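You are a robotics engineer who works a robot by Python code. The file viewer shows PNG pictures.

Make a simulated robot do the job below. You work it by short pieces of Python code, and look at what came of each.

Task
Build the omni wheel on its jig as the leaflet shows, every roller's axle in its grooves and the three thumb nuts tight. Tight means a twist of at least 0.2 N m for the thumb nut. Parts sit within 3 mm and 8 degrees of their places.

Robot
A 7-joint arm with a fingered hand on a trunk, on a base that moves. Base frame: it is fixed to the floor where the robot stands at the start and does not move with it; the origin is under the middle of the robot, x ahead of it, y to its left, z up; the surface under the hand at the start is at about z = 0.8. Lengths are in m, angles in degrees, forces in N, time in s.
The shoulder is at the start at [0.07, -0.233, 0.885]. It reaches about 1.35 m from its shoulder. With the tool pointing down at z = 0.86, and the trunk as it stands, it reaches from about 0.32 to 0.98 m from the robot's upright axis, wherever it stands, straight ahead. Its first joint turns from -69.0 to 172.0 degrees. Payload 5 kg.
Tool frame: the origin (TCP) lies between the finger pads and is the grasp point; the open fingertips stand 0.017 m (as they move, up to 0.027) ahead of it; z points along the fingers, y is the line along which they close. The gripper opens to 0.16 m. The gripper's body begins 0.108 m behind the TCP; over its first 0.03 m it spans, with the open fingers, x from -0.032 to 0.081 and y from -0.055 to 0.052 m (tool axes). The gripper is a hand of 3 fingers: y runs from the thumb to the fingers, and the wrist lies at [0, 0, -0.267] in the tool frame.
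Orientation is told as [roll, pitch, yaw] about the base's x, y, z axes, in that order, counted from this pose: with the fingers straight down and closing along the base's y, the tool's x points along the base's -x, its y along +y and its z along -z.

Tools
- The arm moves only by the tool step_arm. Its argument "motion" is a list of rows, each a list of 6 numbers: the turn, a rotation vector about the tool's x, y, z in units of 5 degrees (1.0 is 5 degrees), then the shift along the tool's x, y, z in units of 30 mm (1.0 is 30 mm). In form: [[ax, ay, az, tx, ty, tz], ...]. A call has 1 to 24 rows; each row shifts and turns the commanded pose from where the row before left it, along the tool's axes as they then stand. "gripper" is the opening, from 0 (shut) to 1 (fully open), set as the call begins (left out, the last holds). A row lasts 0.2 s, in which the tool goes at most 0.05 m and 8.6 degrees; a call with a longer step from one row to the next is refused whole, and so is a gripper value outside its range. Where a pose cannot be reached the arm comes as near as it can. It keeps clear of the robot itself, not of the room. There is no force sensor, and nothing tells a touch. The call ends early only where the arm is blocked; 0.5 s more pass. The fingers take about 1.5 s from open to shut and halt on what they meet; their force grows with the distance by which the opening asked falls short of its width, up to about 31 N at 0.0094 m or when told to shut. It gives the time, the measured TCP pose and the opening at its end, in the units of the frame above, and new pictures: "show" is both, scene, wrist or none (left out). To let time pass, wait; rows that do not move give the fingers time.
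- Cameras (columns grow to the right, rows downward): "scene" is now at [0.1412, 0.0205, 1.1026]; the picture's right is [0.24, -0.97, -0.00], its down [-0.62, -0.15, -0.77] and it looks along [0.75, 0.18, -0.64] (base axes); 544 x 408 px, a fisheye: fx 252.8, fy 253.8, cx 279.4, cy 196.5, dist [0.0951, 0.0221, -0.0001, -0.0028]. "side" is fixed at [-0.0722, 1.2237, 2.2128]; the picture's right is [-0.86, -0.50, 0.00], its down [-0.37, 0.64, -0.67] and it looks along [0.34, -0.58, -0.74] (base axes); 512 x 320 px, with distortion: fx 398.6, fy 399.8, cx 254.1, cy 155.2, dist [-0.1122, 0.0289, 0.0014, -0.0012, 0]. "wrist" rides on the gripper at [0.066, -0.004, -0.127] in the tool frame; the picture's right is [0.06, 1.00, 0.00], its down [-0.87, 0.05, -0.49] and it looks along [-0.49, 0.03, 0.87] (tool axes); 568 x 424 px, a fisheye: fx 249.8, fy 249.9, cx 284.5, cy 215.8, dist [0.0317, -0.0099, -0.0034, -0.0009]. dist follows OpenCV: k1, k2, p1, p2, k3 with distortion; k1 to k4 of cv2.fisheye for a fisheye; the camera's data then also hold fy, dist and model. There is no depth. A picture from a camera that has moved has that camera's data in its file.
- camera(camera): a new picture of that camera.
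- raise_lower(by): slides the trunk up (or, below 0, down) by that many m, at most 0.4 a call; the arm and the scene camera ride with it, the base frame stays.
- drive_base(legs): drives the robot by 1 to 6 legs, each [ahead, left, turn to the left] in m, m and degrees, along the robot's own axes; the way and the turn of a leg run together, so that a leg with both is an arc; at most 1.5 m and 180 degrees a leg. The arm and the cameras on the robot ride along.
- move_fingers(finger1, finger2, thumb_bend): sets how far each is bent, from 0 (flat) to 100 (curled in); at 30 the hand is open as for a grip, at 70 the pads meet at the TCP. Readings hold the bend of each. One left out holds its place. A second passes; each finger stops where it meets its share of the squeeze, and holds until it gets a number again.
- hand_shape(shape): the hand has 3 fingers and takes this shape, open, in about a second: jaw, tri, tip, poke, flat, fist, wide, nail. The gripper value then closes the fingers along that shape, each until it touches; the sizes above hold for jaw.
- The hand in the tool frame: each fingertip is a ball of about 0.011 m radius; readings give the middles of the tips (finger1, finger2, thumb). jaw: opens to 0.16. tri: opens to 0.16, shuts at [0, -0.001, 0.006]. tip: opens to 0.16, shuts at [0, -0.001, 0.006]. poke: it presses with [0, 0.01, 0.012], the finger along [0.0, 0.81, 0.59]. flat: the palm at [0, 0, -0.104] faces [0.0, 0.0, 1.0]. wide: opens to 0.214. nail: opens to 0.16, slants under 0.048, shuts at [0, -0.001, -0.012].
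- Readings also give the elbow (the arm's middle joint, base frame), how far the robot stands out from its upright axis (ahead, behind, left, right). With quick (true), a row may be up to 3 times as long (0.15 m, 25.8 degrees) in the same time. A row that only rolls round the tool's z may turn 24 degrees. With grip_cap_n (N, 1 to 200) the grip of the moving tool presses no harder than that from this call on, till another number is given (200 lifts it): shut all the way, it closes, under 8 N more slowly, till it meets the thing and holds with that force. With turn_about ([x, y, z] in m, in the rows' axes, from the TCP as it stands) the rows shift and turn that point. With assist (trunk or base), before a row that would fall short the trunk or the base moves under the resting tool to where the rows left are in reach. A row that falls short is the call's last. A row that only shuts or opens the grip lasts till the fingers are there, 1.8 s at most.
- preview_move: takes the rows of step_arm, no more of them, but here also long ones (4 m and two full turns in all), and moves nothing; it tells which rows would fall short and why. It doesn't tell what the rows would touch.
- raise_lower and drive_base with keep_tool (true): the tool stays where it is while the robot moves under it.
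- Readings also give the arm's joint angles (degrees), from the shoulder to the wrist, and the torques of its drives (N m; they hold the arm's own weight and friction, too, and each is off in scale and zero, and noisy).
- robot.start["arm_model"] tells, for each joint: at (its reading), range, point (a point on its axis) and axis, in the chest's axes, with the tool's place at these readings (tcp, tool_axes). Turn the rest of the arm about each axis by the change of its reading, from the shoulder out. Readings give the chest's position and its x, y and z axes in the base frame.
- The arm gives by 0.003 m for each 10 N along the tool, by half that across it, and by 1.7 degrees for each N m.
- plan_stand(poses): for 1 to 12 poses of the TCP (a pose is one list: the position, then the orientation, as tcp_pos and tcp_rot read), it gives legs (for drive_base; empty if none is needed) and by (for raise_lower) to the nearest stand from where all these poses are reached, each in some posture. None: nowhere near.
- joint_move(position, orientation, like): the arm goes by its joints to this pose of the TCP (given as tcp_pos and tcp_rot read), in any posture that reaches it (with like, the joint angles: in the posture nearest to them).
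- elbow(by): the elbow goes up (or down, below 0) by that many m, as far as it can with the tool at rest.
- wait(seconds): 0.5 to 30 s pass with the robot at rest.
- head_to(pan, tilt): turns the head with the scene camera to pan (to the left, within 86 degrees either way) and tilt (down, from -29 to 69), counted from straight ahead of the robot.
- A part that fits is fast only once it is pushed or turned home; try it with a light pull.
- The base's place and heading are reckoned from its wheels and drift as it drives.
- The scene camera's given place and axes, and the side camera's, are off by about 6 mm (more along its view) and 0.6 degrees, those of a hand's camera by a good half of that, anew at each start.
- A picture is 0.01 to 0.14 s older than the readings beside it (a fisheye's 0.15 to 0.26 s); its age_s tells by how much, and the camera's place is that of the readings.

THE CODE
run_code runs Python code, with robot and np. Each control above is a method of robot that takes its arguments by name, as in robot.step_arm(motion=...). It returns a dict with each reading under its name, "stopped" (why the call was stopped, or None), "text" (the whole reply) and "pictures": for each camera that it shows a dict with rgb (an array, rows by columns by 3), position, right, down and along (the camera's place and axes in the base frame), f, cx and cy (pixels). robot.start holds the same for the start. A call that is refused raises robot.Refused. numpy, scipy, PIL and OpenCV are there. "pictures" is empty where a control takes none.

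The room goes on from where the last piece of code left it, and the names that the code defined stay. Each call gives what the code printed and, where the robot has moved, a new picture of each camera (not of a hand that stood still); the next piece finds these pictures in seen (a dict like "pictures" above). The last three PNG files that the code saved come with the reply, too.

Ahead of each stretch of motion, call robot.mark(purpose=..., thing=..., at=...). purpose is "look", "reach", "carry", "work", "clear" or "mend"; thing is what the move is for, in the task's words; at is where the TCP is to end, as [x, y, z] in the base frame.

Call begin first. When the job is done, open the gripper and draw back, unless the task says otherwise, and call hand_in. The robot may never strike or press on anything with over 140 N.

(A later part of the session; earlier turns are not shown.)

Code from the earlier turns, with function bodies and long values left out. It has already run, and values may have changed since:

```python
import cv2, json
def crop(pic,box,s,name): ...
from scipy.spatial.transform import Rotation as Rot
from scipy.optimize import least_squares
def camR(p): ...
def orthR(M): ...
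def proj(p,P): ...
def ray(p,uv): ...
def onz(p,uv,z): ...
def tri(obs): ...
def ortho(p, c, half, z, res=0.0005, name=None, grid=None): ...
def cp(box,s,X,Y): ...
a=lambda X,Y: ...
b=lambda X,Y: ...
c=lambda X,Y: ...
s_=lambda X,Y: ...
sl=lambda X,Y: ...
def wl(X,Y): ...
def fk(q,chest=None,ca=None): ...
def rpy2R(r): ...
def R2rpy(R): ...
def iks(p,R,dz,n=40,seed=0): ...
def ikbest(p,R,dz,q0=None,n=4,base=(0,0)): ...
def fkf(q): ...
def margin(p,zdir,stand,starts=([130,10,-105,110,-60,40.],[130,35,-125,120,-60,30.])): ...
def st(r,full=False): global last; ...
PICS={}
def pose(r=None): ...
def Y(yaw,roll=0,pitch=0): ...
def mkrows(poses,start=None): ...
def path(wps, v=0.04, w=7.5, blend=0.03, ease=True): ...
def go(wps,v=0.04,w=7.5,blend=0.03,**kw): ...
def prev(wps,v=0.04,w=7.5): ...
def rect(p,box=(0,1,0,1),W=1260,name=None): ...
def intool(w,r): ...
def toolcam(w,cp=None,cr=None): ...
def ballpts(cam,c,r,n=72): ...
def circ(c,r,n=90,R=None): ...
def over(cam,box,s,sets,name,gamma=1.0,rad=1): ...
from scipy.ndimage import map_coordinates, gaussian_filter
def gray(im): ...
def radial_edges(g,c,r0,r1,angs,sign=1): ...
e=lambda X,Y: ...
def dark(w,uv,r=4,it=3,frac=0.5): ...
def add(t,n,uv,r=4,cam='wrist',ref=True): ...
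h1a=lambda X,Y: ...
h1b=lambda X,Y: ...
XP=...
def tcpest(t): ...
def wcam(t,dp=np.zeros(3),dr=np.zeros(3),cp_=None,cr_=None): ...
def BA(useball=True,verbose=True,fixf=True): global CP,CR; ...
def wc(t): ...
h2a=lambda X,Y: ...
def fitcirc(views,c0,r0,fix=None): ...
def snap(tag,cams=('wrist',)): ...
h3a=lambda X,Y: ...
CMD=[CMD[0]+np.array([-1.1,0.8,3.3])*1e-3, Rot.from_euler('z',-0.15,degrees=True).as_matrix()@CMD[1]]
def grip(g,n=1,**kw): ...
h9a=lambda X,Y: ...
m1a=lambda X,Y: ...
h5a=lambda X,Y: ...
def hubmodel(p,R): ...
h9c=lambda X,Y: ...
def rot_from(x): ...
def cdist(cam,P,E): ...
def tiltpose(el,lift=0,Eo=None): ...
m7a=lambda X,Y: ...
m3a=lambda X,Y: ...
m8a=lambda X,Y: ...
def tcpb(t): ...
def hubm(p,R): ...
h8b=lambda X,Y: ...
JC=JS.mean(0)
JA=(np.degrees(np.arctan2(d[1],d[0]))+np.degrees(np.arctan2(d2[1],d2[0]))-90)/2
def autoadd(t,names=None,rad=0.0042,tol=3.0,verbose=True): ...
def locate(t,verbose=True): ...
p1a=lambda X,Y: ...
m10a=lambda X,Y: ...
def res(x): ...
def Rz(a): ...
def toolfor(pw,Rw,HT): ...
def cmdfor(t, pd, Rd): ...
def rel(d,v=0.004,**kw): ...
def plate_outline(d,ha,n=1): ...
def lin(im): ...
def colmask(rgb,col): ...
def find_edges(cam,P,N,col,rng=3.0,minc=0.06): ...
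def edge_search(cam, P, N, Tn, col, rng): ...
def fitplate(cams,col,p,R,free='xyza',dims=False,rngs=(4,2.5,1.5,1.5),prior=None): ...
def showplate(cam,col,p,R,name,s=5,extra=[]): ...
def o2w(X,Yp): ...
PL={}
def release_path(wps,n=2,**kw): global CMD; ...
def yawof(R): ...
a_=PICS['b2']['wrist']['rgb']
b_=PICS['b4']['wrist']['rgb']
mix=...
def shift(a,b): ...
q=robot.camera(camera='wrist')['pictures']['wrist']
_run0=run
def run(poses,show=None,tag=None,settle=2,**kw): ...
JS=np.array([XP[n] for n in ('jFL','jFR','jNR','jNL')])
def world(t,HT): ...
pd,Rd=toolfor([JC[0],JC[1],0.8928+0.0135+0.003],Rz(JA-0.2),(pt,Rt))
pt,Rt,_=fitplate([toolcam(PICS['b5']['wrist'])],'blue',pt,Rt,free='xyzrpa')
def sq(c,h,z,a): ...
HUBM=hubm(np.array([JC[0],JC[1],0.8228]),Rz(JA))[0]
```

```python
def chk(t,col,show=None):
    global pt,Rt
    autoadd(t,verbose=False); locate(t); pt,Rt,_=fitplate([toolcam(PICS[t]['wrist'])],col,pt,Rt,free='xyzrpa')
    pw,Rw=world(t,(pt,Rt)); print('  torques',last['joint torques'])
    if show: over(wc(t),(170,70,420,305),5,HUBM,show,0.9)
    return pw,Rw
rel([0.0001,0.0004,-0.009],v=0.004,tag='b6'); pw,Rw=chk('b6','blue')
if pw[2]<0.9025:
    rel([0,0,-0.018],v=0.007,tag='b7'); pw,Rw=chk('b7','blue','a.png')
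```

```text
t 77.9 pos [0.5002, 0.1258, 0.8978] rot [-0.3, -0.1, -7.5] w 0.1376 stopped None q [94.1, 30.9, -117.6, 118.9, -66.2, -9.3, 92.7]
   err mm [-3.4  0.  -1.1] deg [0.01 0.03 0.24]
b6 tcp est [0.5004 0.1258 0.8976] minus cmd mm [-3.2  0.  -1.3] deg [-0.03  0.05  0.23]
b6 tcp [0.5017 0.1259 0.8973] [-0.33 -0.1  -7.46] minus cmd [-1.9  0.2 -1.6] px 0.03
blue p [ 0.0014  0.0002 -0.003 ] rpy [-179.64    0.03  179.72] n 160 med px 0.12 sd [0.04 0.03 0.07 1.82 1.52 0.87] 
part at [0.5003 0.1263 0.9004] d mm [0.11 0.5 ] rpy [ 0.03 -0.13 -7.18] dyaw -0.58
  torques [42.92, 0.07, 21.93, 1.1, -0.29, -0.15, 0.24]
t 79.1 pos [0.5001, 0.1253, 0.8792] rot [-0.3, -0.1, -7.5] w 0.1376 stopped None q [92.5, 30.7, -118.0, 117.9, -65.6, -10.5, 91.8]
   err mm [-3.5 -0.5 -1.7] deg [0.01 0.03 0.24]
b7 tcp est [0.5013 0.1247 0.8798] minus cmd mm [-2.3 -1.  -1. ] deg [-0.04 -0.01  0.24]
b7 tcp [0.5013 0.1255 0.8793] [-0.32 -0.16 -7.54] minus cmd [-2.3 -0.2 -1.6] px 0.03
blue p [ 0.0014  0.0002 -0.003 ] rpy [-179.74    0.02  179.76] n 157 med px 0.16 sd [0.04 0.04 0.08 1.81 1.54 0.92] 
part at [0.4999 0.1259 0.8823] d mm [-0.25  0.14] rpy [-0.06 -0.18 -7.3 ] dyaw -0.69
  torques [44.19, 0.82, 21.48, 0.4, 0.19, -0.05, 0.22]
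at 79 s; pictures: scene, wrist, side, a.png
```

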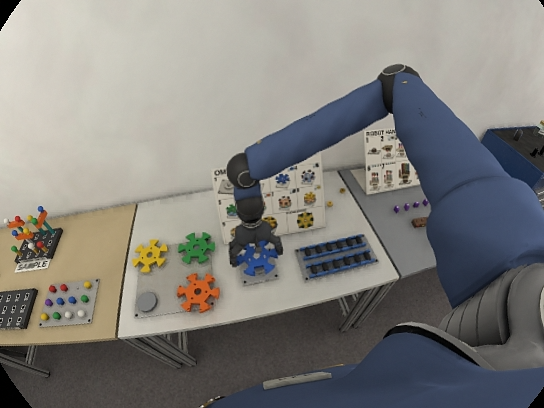

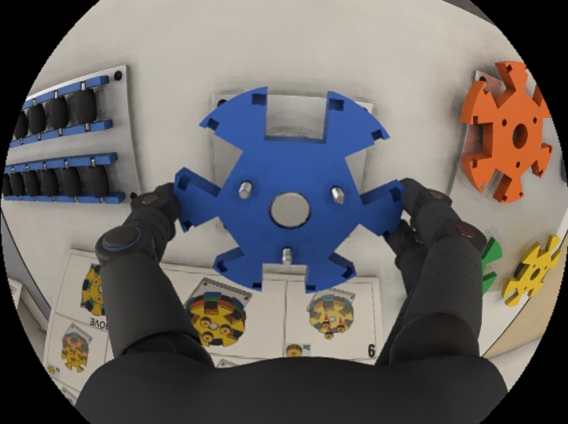

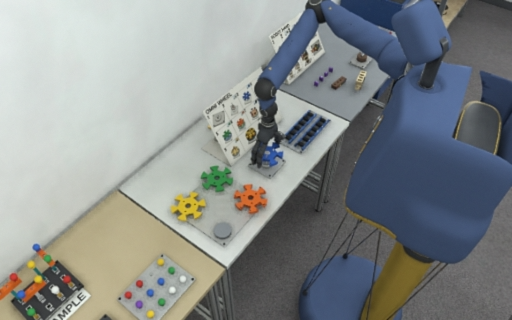

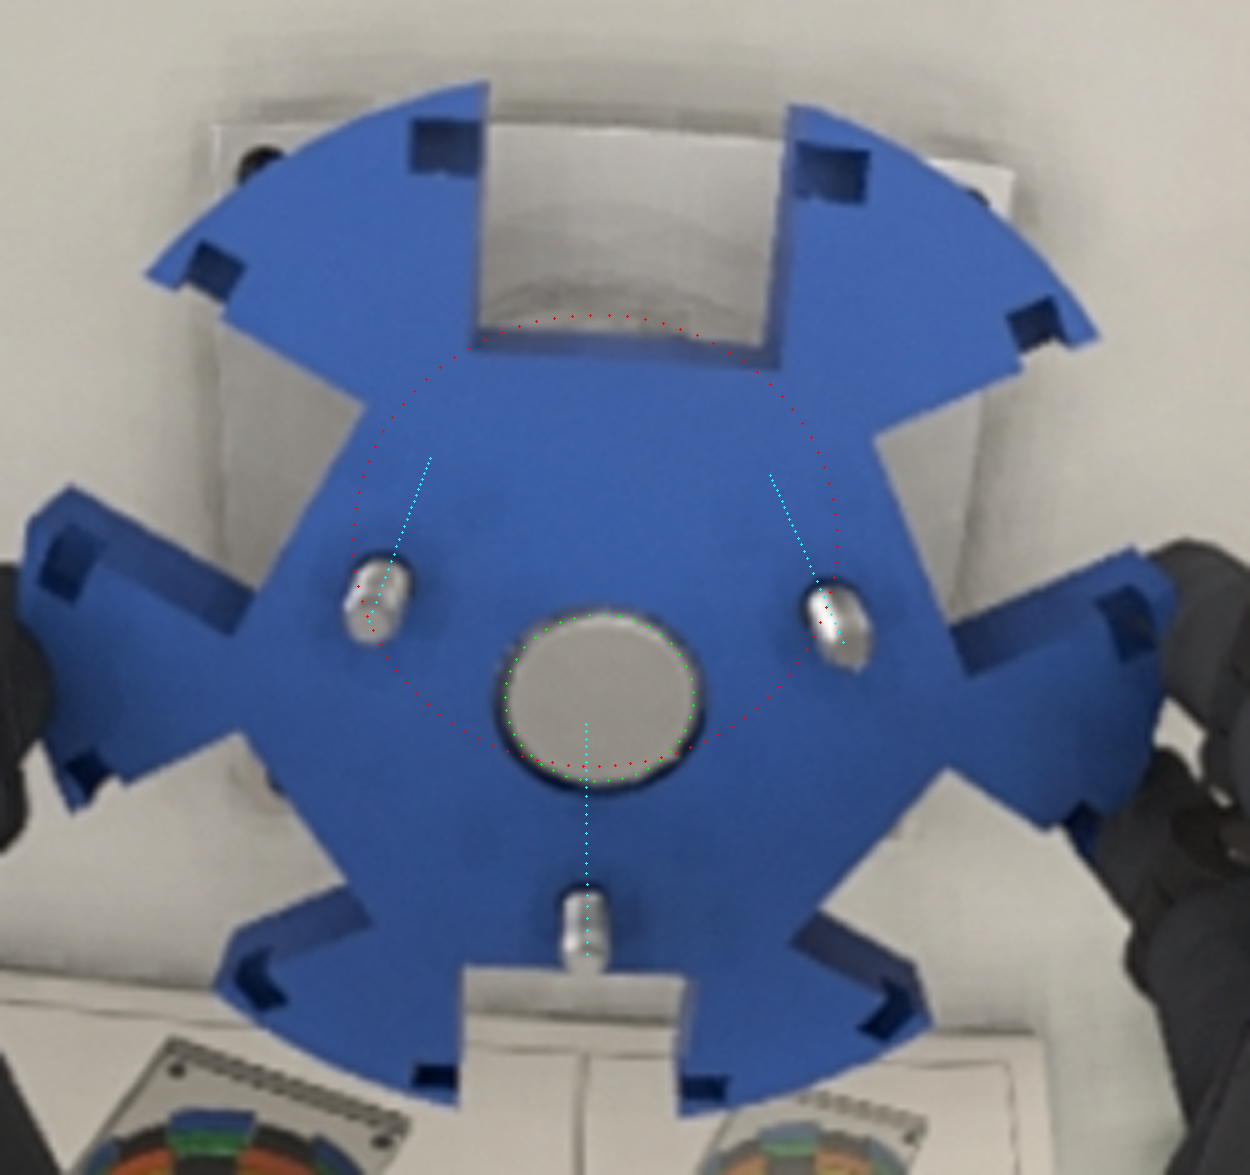

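```python
rel([0.0002,0,-0.0378],v=0.012,tag='b8'); pw,Rw=chk('b8','blue','a.png')
# roller rack from the pictures so far
ortho(wc('h8'),(0.44,-0.16),(0.08,0.17),0.826,0.00025,'b.png',0.02);
crop(PICS['m5']['wrist'],(270,0,500,170),6,'c.png')
```

```text
t 80.6 pos [0.5014, 0.1256, 0.8464] rot [-0.2, -0.1, -7.5] w 0.1376 stopped None q [90.6, 30.1, -119.3, 115.9, -63.6, -12.1, 90.4]
   err mm [-2.4 -0.2  3.3] deg [0.11 0.02 0.24]
b8 tcp est [0.5014 0.126  0.8464] minus cmd mm [-2.4  0.2  3.4] deg [ 0.07 -0.03  0.24]
b8 tcp [0.5028 0.126  0.8456] [-0.34 -0.08 -7.76] minus cmd [-1.   0.3  2.6] px 1.45
blue p [ 0.0015 -0.0004 -0.004 ] rpy [-179.77    0.1   179.76] n 137 med px 0.12 sd [0.04 0.03 0.08 1.77 1.48 0.82] 
part at [0.5012 0.1259 0.8496] d mm [1.04 0.08] rpy [-0.11 -0.18 -7.52] dyaw -0.92
  torques [35.79, 0.81, 13.64, -0.54, 0.72, -0.85, 0.16]
at 81 s; pictures: scene, wrist, side, a.png, b.png, c.png
```

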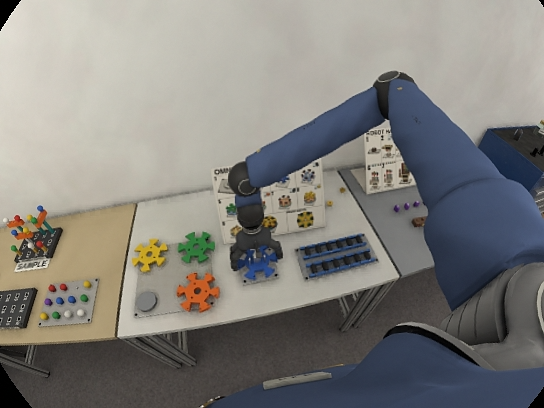

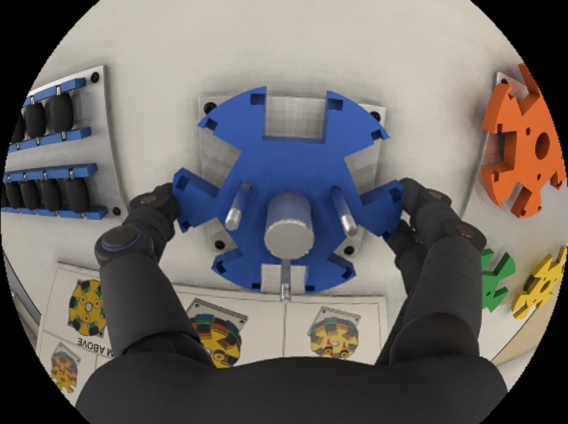

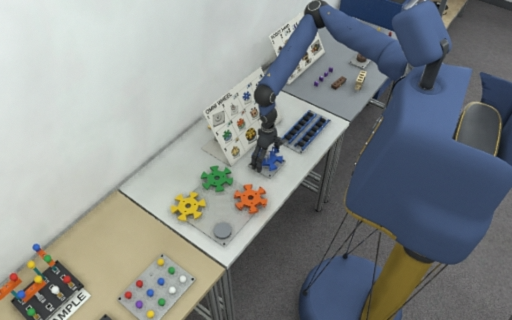

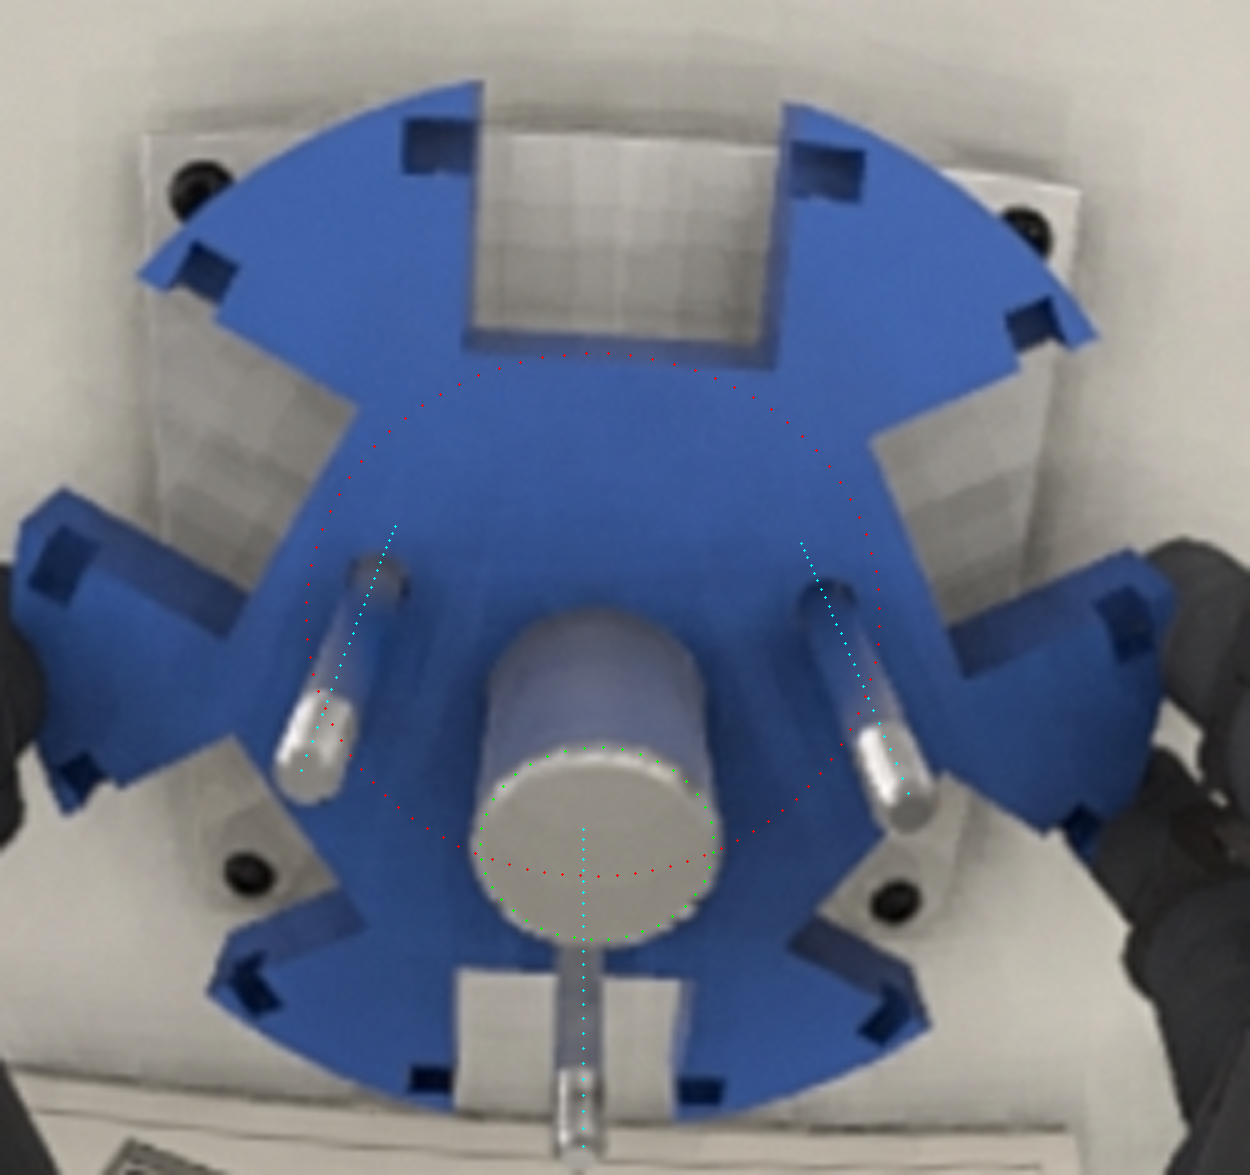

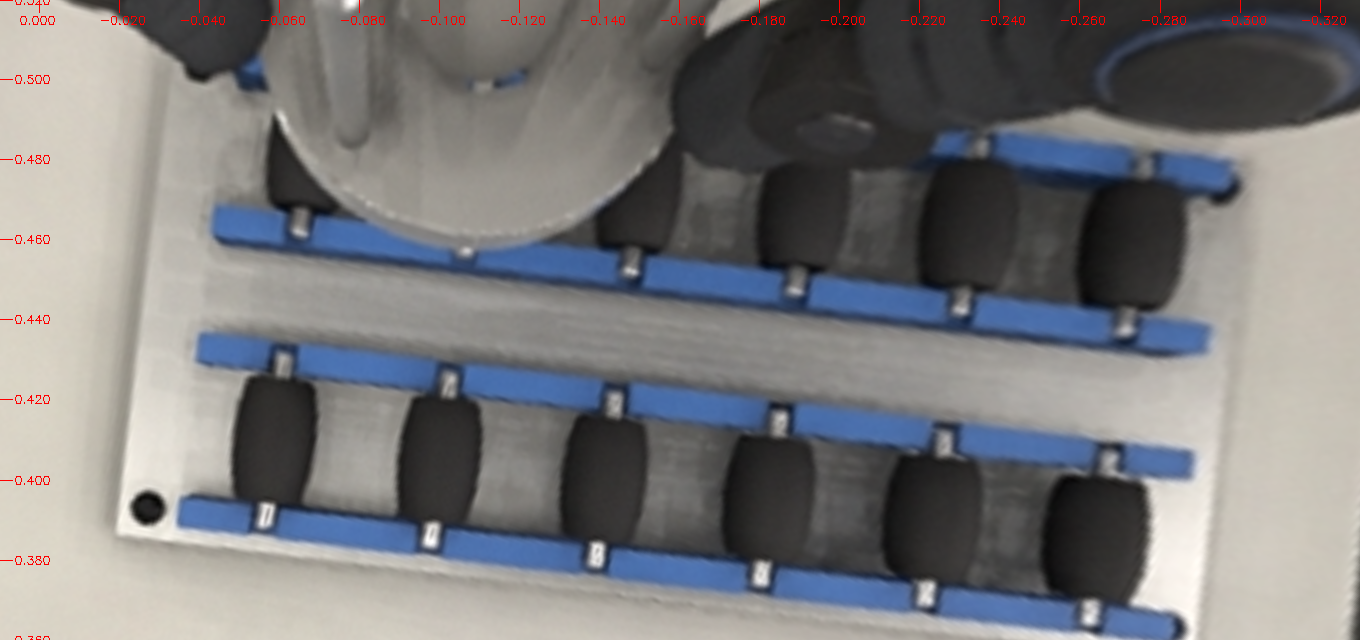

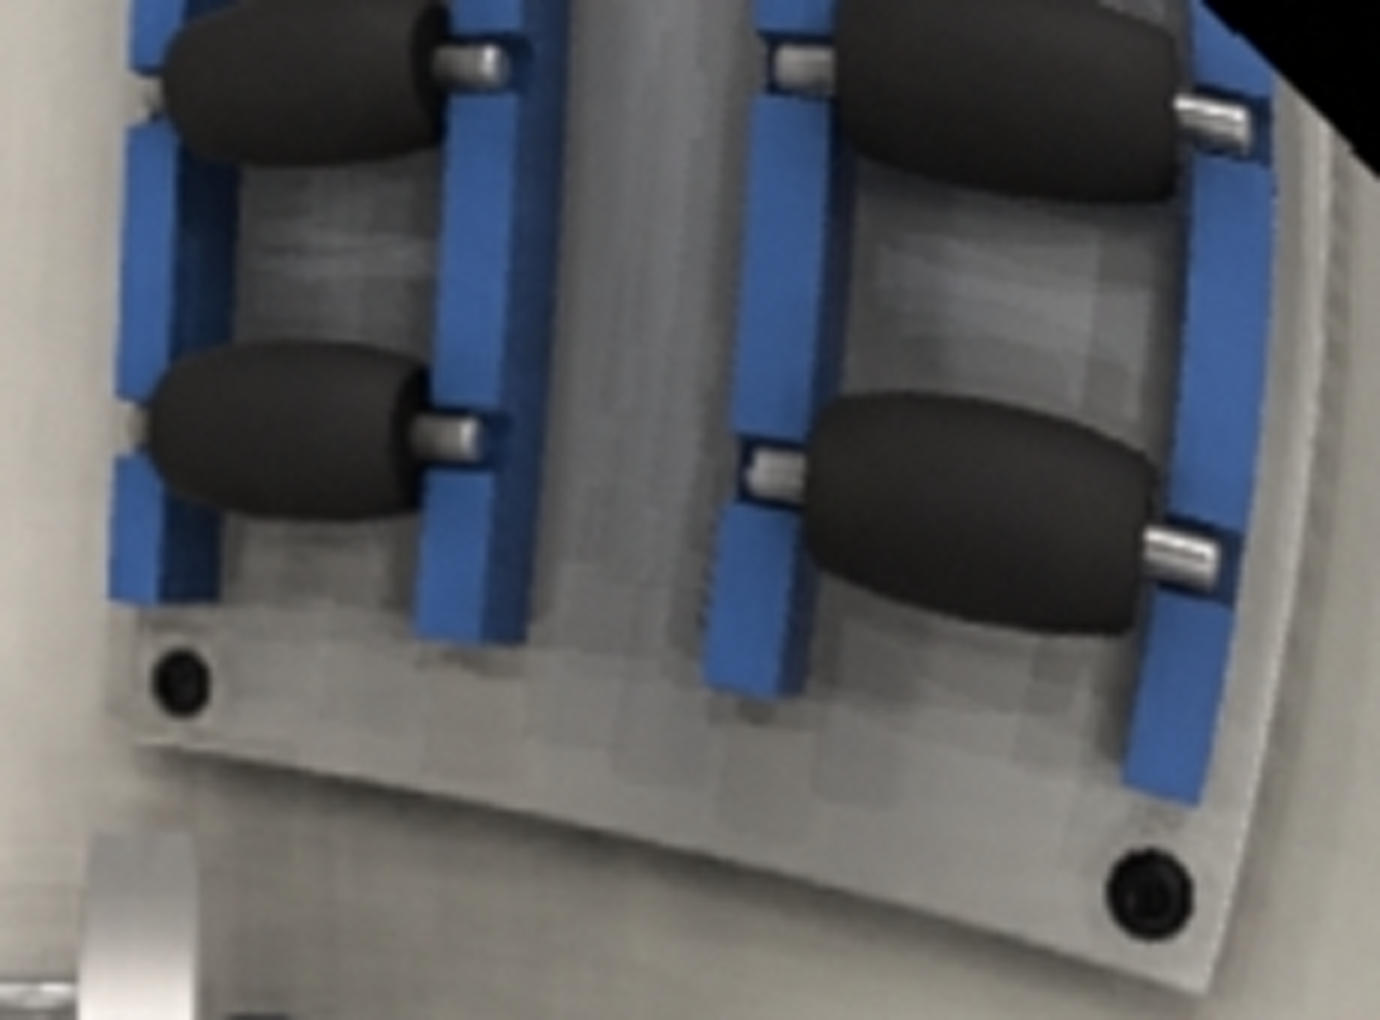

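```python
robot.mark(purpose='clear',thing='blue plate',at=[0.50,0.126,0.925])
rel([0,0,0.004],v=0.004,gripper=1.0)
r=st(robot.hand_shape(shape='nail')); print(r['fingertips'],r['bend'])
go([(np.array([CMD[0][0],CMD[0][1],0.925]),CMD[1])],v=0.035,tag='b9')
autoadd('b9'); locate('b9'); BP=fitplate([wc('b9')],'blue',[JC[0],JC[1],0.849],Rz(JA),free='xyzrpa')[:2]
robot.mark(purpose='reach',thing='roller',at=[0.409,-0.058,0.83])
go([((0.47,0.05,0.925),Y(JA)),((0.411,-0.057,0.875),Y(JA))],v=0.04,gripper=0.19,tag='r0'); print(last['text'])
cam=toolcam(PICS['r0']['wrist']); over(cam,(130,100,450,320),4,[ballpts(cam,f,r_) for f,r_ in zip(last['fingertips'],(.0102,.0102,.0118))],'a.png',0.6);
```

```text
t 81.5 pos [0.4997, 0.1238, 0.8455] rot [-0.3, -0.1, -7.5] w 0.1498 stopped None q [90.5, 30.1, -119.3, 116.0, -63.7, -12.2, 90.5]
   err mm [-4.1 -2.  -1.6] deg [0.01 0.03 0.24]
t 82.4 pos [0.4995, 0.1237, 0.8457] rot [-0.3, -0.1, -7.5] w 0.1592 stopped None q [90.5, 30.1, -119.3, 116.0, -63.7, -12.2, 90.5]
[[0.0151, 0.0912, 0.0062], [-0.015, 0.0908, 0.0065], [0.0001, -0.092, 0.0053]] [30.0, 30.0, 30.0]
t 83.8 pos [0.5009, 0.1261, 0.9222] rot [-0.3, -0.1, -7.5] w 0.1592 stopped None q [95.8, 31.3, -116.8, 120.2, -67.3, -7.7, 93.7]
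   err mm [-2.9  0.3 -2.8] deg [0.01 0.03 0.24]
b9 tcp est [0.5013 0.1261 0.9224] minus cmd mm [-2.5  0.4 -2.6] deg [-0.01  0.07  0.25]
b9 [('jFL', array([-0.6, -0.3])), ('jFR', array([-0.1, -0.1])), ('rNL', array([-0.3,  0.3]))]
b9 tcp [0.5013 0.1265 0.923 ] [-0.29 -0.08 -7.56] minus cmd [-2.5  0.8 -2. ] px 0.16
blue p [0.5001 0.126  0.8507] rpy [-0.15 -0.07 -7.33] n 160 med px 0.13 sd [0.05 0.05 0.15 3.   2.89 1.11] 
t 86.0 pos [0.409, -0.0597, 0.8732] rot [-0.2, 0.0, -6.4] w 0.0434 stopped None q [92.9, 53.3, -124.4, 128.8, -63.2, -18.4, 77.0]
   err mm [-2.  -2.7 -1.8] deg [-0.2   0.02  0.2 ]
r0 tcp est [ 0.4099 -0.0593  0.873 ] minus cmd mm [-1.1 -2.3 -2. ] deg [-0.16 -0.06  0.21]
time_s: 86.0
tcp_pos: [0.409, -0.0597, 0.8732]
tcp_rot: [-0.2, 0.0, -6.4]
grip_width: 0.0434
shape: nail
bend: [67.0, 67.0, 44.0]
fingertips: [[0.0155, 0.0274, -0.011], [-0.0154, 0.0273, -0.0121], [0.0, -0.033, -0.0133]]
joint angles: [92.9, 53.3, -124.4, 128.8, -63.2, -18.4, 77.0]
joint torques: [34.35, -2.01, 17.24, 2.2, -0.11, -0.16, 0.23]
elbow: [0.3265, -0.4289, 1.4256]
joints allow a turn about the tool's z of: [90.0, -250.0]
trunk travel left (down, up): [-0.814, 0.126]
robot x, y, heading: [-0.1037, 0.2431, -0.0]
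stands out: [0.612, 0.28, 0.28, 0.766]
chest position: [-0.0966, 0.2317, 1.4295]
chest axes: [[1.0, -0.0025, -0.0036], [0.0025, 1.0, 0.0048], [0.0036, -0.0048, 1.0]]
head pan, tilt: [-19.9, 44.9]
at 86 s; pictures: scene, wrist, side, a.png
```

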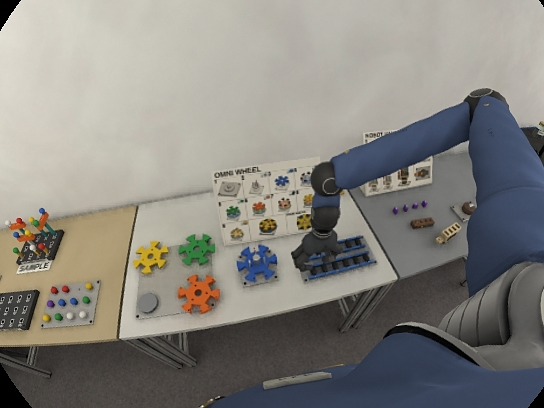

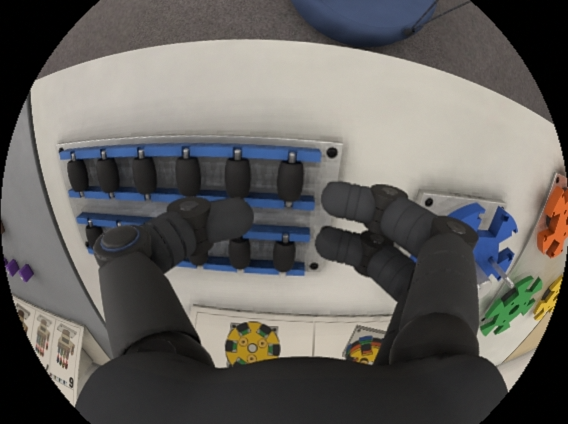

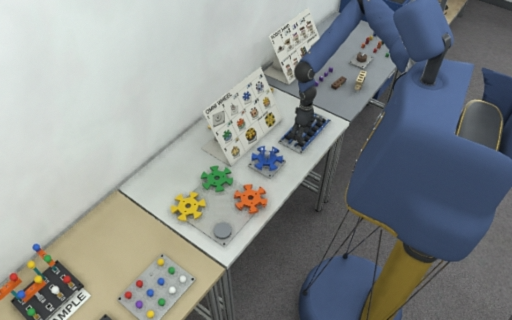

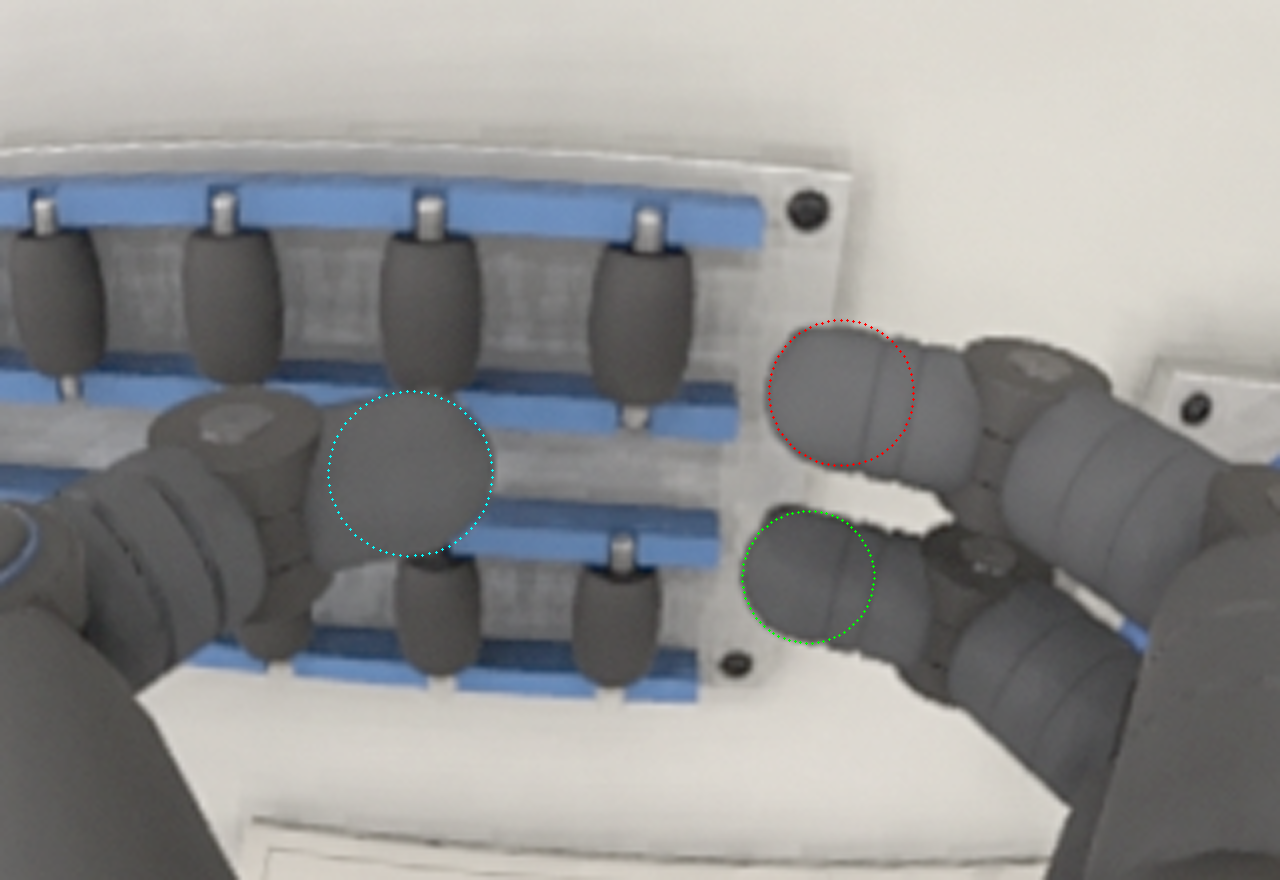

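```python
autoadd('r0'); locate('r0')
RA=np.degrees(np.arctan2(*(XP['rFL']-XP['rNL'])[[1,0]])); print('rack angle',RA)
m5c=lambda X,Y:cp((270,0),6,X,Y); r0a=lambda X,Y:cp((130,100),4,X,Y)
crop(PICS['r0']['wrist'],(215,135,350,285),9,'a.png'); crop(PICS['m8']['wrist'],(130,10,290,200),7,'b.png')
ortho(wc('b8'),(0.4405,0.1325),(0.022,0.035),0.8503,0.00005,'c.png',0.005);
```

```text
r0 [('jNR', array([-0.1,  1.1])), ('rFL', array([-0.5,  1.3])), ('rNL', array([-0.2,  1.5]))]
r0 tcp [ 0.409  -0.059   0.8721] [-0.13 -0.06 -6.37] minus cmd [-2.  -2.  -2.9] px 0.16
rack angle -6.683043308619534
at 86 s; pictures: a.png, b.png, c.png
```

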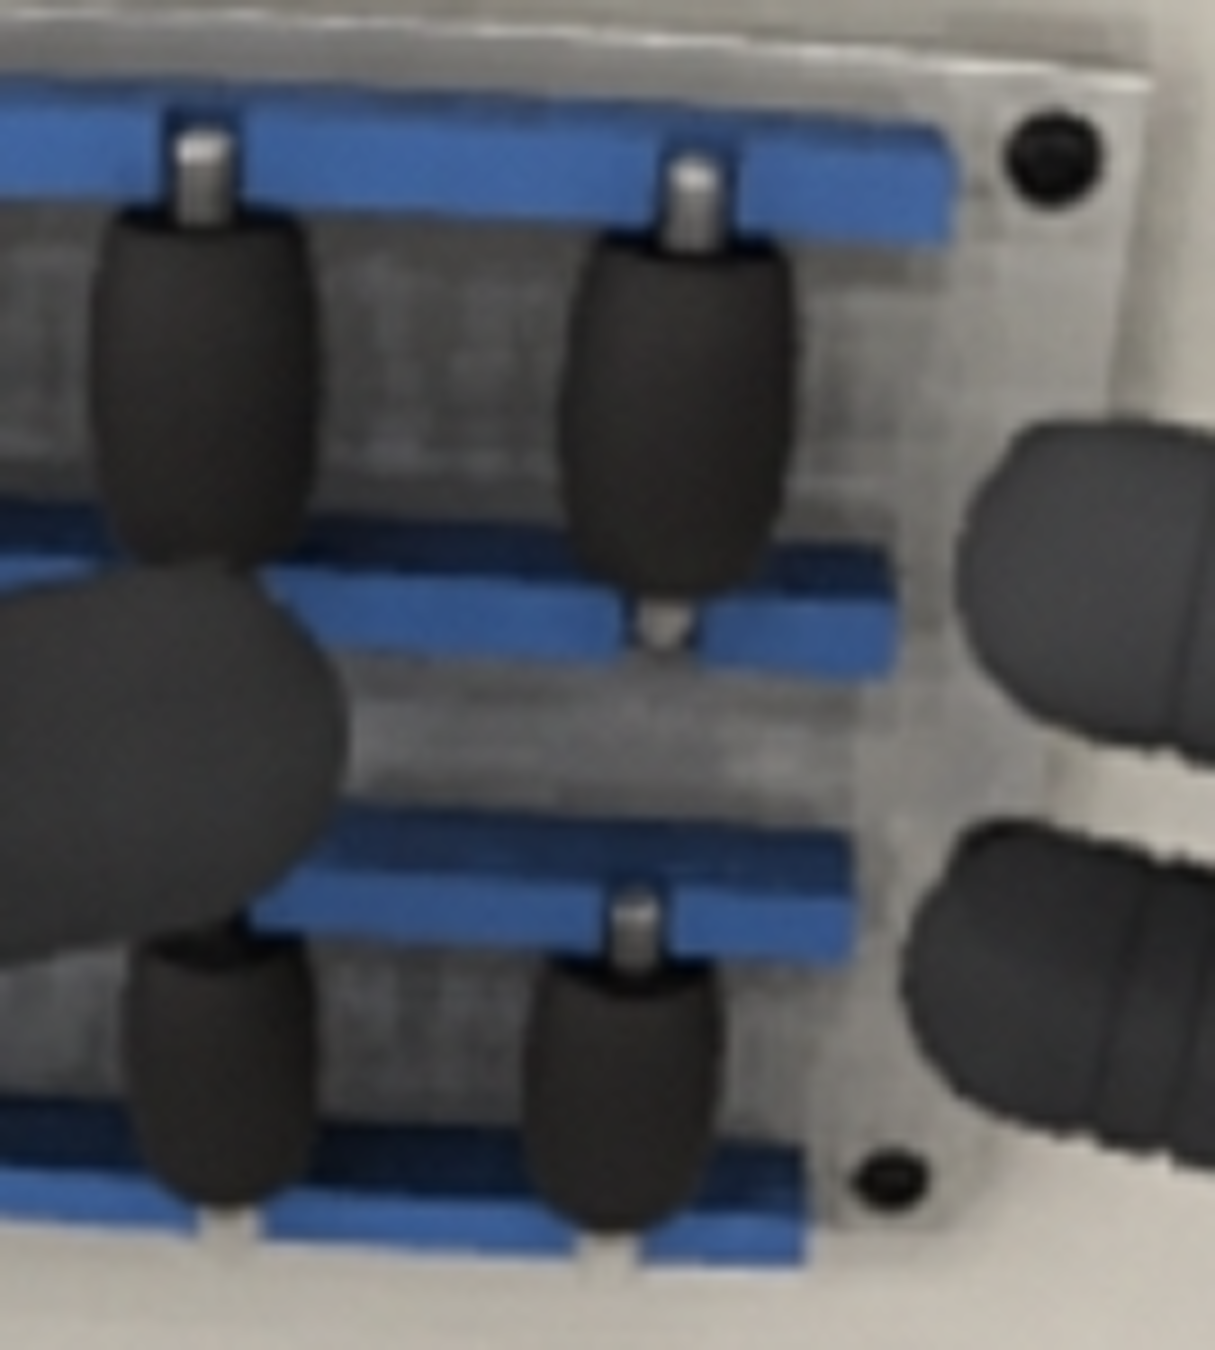

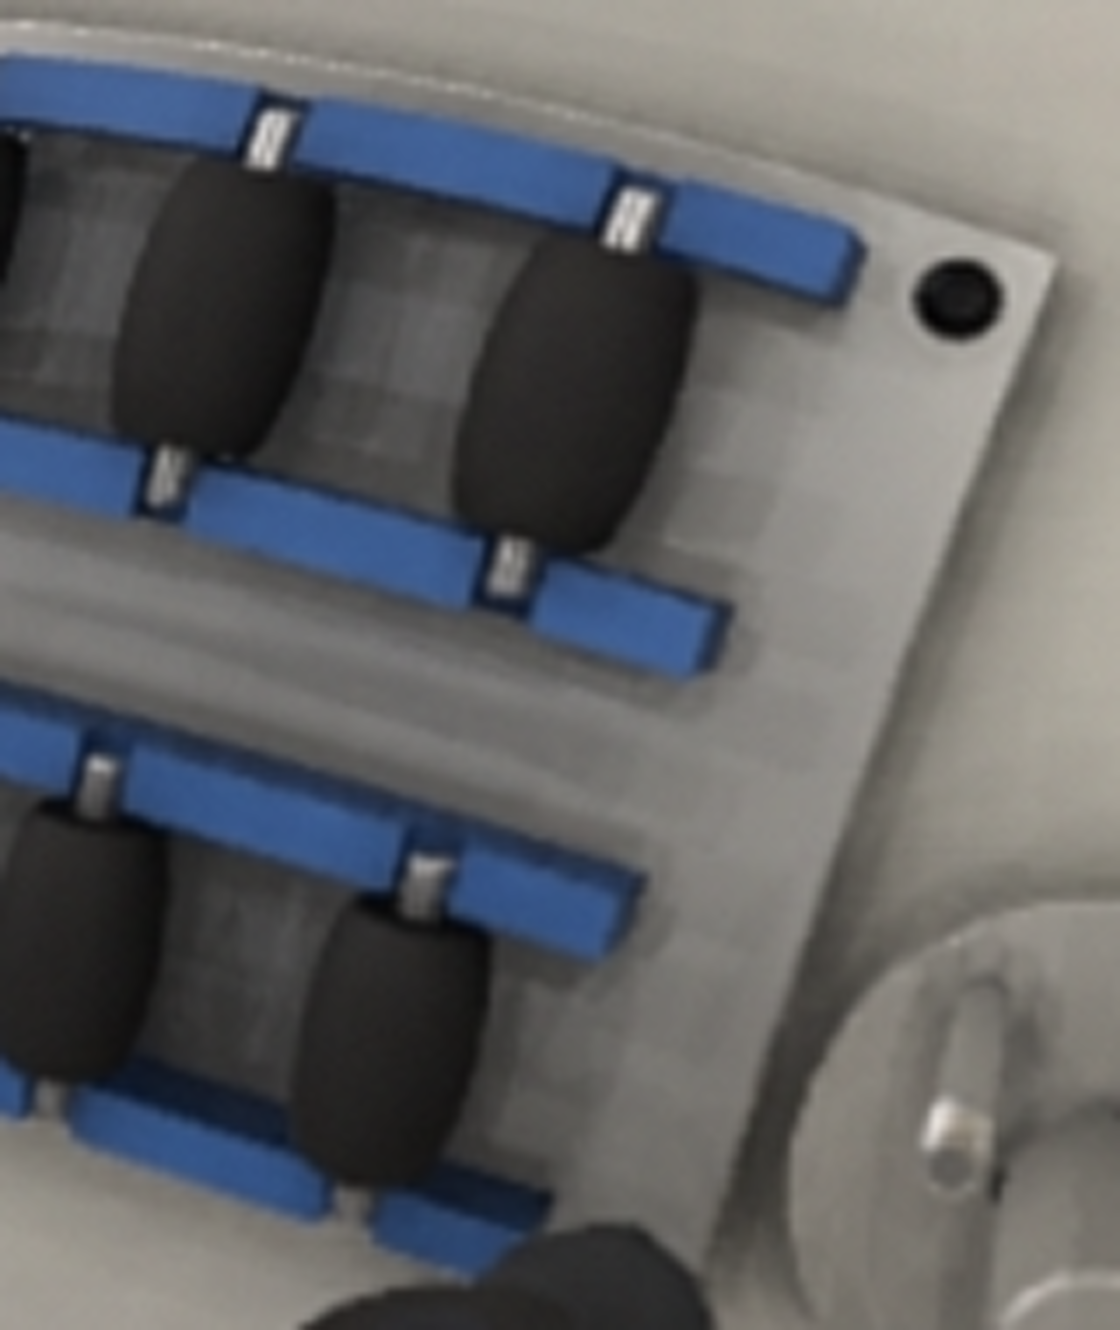

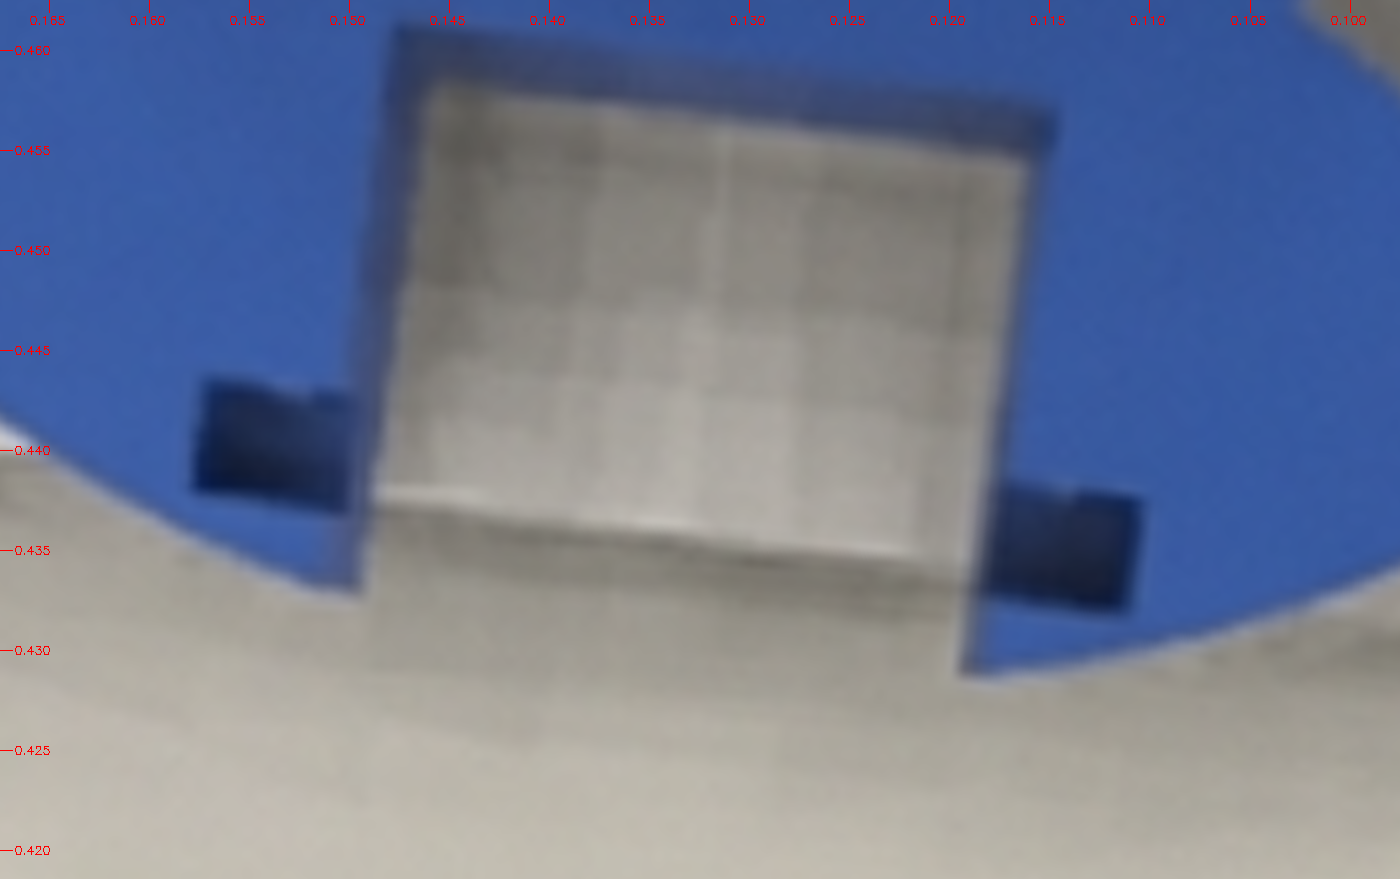

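```python
ra=lambda X,Y:cp((215,135),9,X,Y); rb=lambda X,Y:cp((130,10),7,X,Y)
A,B,C=wc('r0'),wc('m8'),wc('m5')
RK=Rz(RA); O=XP['rNL'].copy(); O[2]=0
loc=lambda P:np.round((np.array(P)-O)@RK*1e3,1)
for n,ob in [('rail1 top inner corner',[(A,ra(948,245)),(B,rb(822,298)),(C,m5c(1123,782))]),('rail2 top outer',[(A,ra(893,680)),(B,rb(690,680)),(C,m5c(703,690))]),('rail2 top inner',[(A,ra(897,605)),(B,rb(718,610)),(C,m5c(778,698))]),
  ('rail3 top inner',[(A,ra(850,965)),(B,rb(597,962)),(C,m5c(413,637))]),('rail4 top outer',[(A,ra(805,1266)),(C,m5c(108,601))]),
  ('axle1 near end',[(A,ra(693,172)),(B,rb(640,192)),(C,m5c(1215,558))]),('axle2 near end',[(A,ra(636,910)),(B,rb(430,862)),(C,m5c(472,438))])]:
    X,e_=tri(ob); print(n,loc(X),e_)
def barrel(c,ax,d,n=13):
    R0,Re,Lb=d[:3]; xs=np.linspace(-Lb,Lb,n); e1=np.cross(ax,[0.1,0.2,1]);e1/=np.linalg.norm(e1);e2=np.cross(ax,e1); a=np.linspace(0,2*np.pi,48,endpoint=False)
    return np.vstack([c+x*ax+(R0-(R0-Re)*(x/Lb)**2)*(np.cos(a)[:,None]*e1+np.sin(a)[:,None]*e2) for x in xs])
from scipy.spatial import ConvexHull
def sil(cam,P):
    u=proj(cam,P); h=ConvexHull(u); return u[h.vertices],h.equations
def sdist(eq,E): return (E@eq[:,:2].T+eq[:,2]).max(1)
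def roller_edges(cam,c,ax,d,rng=2.5,thr=18):
    V,eq=sil(cam,barrel(c,ax,d)); V=np.vstack([V,V[:1]]); s=np.r_[0,np.cumsum(np.linalg.norm(np.diff(V,axis=0),axis=1))]
    t=np.arange(0,s[-1],2.0); u=np.c_[np.interp(t,s,V[:,0]),np.interp(t,s,V[:,1])]; n=eq[(u@eq[:,:2].T+eq[:,2]).argmax(1),:2]
    g=cam['rgb'].astype(float).max(2); ss=np.arange(-rng-1,rng+1.01,0.2); Q=u[:,None]+ss[None,:,None]*n[:,None]
    v=map_coordinates(g,[Q[...,1],Q[...,0]],order=3,mode='nearest'); dv=np.gradient(v,axis=1)*5; dv[:,:5]=0;dv[:,-5:]=0
    k=np.clip(dv.argmax(1),5,len(ss)-6); i=np.arange(len(k)); idx=k[:,None]+np.arange(-4,5); wv=np.maximum(dv[i[:,None],idx]-0.6*dv[i,k][:,None],0); so=(wv*ss[idx]).sum(1)/np.maximum(wv.sum(1),1e-9)
    ok=(dv[i,k]>thr*0.5)&(v[i,np.clip(k-7,0,None)]<85)
    return (u+so[:,None]*n)[ok]
RDm=np.array([0.010,0.0075,0.015]); c_=O+RK@[0.0195,-0.034,0.821]; ax=RK[:,0]; d=RDm.copy()
cams=[wc(t) for t in ('r0','m8','m5','m9','h8','m7','m3')]
for rng in (4,3,2,1.5):
    Es=[roller_edges(k,c_,ax,d,rng) for k in cams]
    s=least_squares(lambda x:np.concatenate([sdist(sil(k,barrel(x[:3],ax,x[3:]))[1],E_) for k,E_ in zip(cams,Es)]),np.r_[c_,d],x_scale=1e-3,loss='cauchy',f_scale=0.4,diff_step=1e-4); c_,d=s.x[:3],s.x[3:]
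print('roller',c_,loc(c_),d,np.median(np.abs(s.fun))); RDm=d; RC0=c_
over(C,(380,40,490,130),12,[sil(C,barrel(c_,ax,d))[0],Es[2]],'a.png',0.7);
tc=toolcam(PICS['m4']['wrist'])
def onx(cam,uv,x):
    r=ray(cam,uv)[0]; return cam['position']+r*(x-cam['position'][0])/r[0]
print('jaw m4 tips',PICS['m4']['r']['fingertips'])
print('DIP f1',onx(tc,m3a(1020,460),0.0265),'thumb IP',onx(tc,m3a(458,560),0.0135),'thumb MP',onx(tc,m3a(118,682),0.016),'PIP f1',onx(tc,[411,216],0.0275))
crop(PICS['m4']['wrist'],(130,150,460,330),4,'b.png')
```

```text
rail1 top inner corner [  5.3 -11.3 819.3] [array([-0.3,  0. ]), array([ 0.4, -0.5]), array([-0.7, -0.1])]
rail2 top outer [ 48.  -10.8 820. ] [array([ 0.2, -0.1]), array([ 0.3, -0.3]), array([-0.7, -0.6])]
rail2 top inner [ 40.5 -11.1 818.4] [array([ 0.3, -0.5]), array([-0.4, -0.1]), array([-0.7, -0. ])]
rail3 top inner [ 81.  -11.3 820.6] [array([0., 0.]), array([ 0.4, -0.3]), array([-0.4, -0.4])]
rail4 top outer [124.2 -11.2 819.6] [array([-0.1,  0.1]), array([0.2, 0.2])]
axle1 near end [  0.2 -33.9 819.1] [array([ 0.1, -0.3]), array([-0.3, -0.2]), array([-0.6,  0.2])]
axle2 near end [ 76.6 -33.7 819. ] [array([-0.1, -0.1]), array([ 0. , -0.2]), array([-0.4,  0.1])]
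roller [ 0.41   -0.0576  0.8177] [ 22.9 -33.6 817.7] [0.0109 0.0085 0.016 ] 0.19589264306056364
jaw m4 tips [[0.0152, 0.0143, 0.0053], [-0.0154, 0.0152, 0.006], [-0.0002, -0.0141, 0.0038]]
DIP f1 [ 0.0265  0.033  -0.0128] thumb IP [ 0.0135 -0.0266 -0.0187] thumb MP [ 0.016  -0.052  -0.0503] PIP f1 [ 0.0275  0.0496 -0.0507]
at 86 s; pictures: a.png, b.png
```

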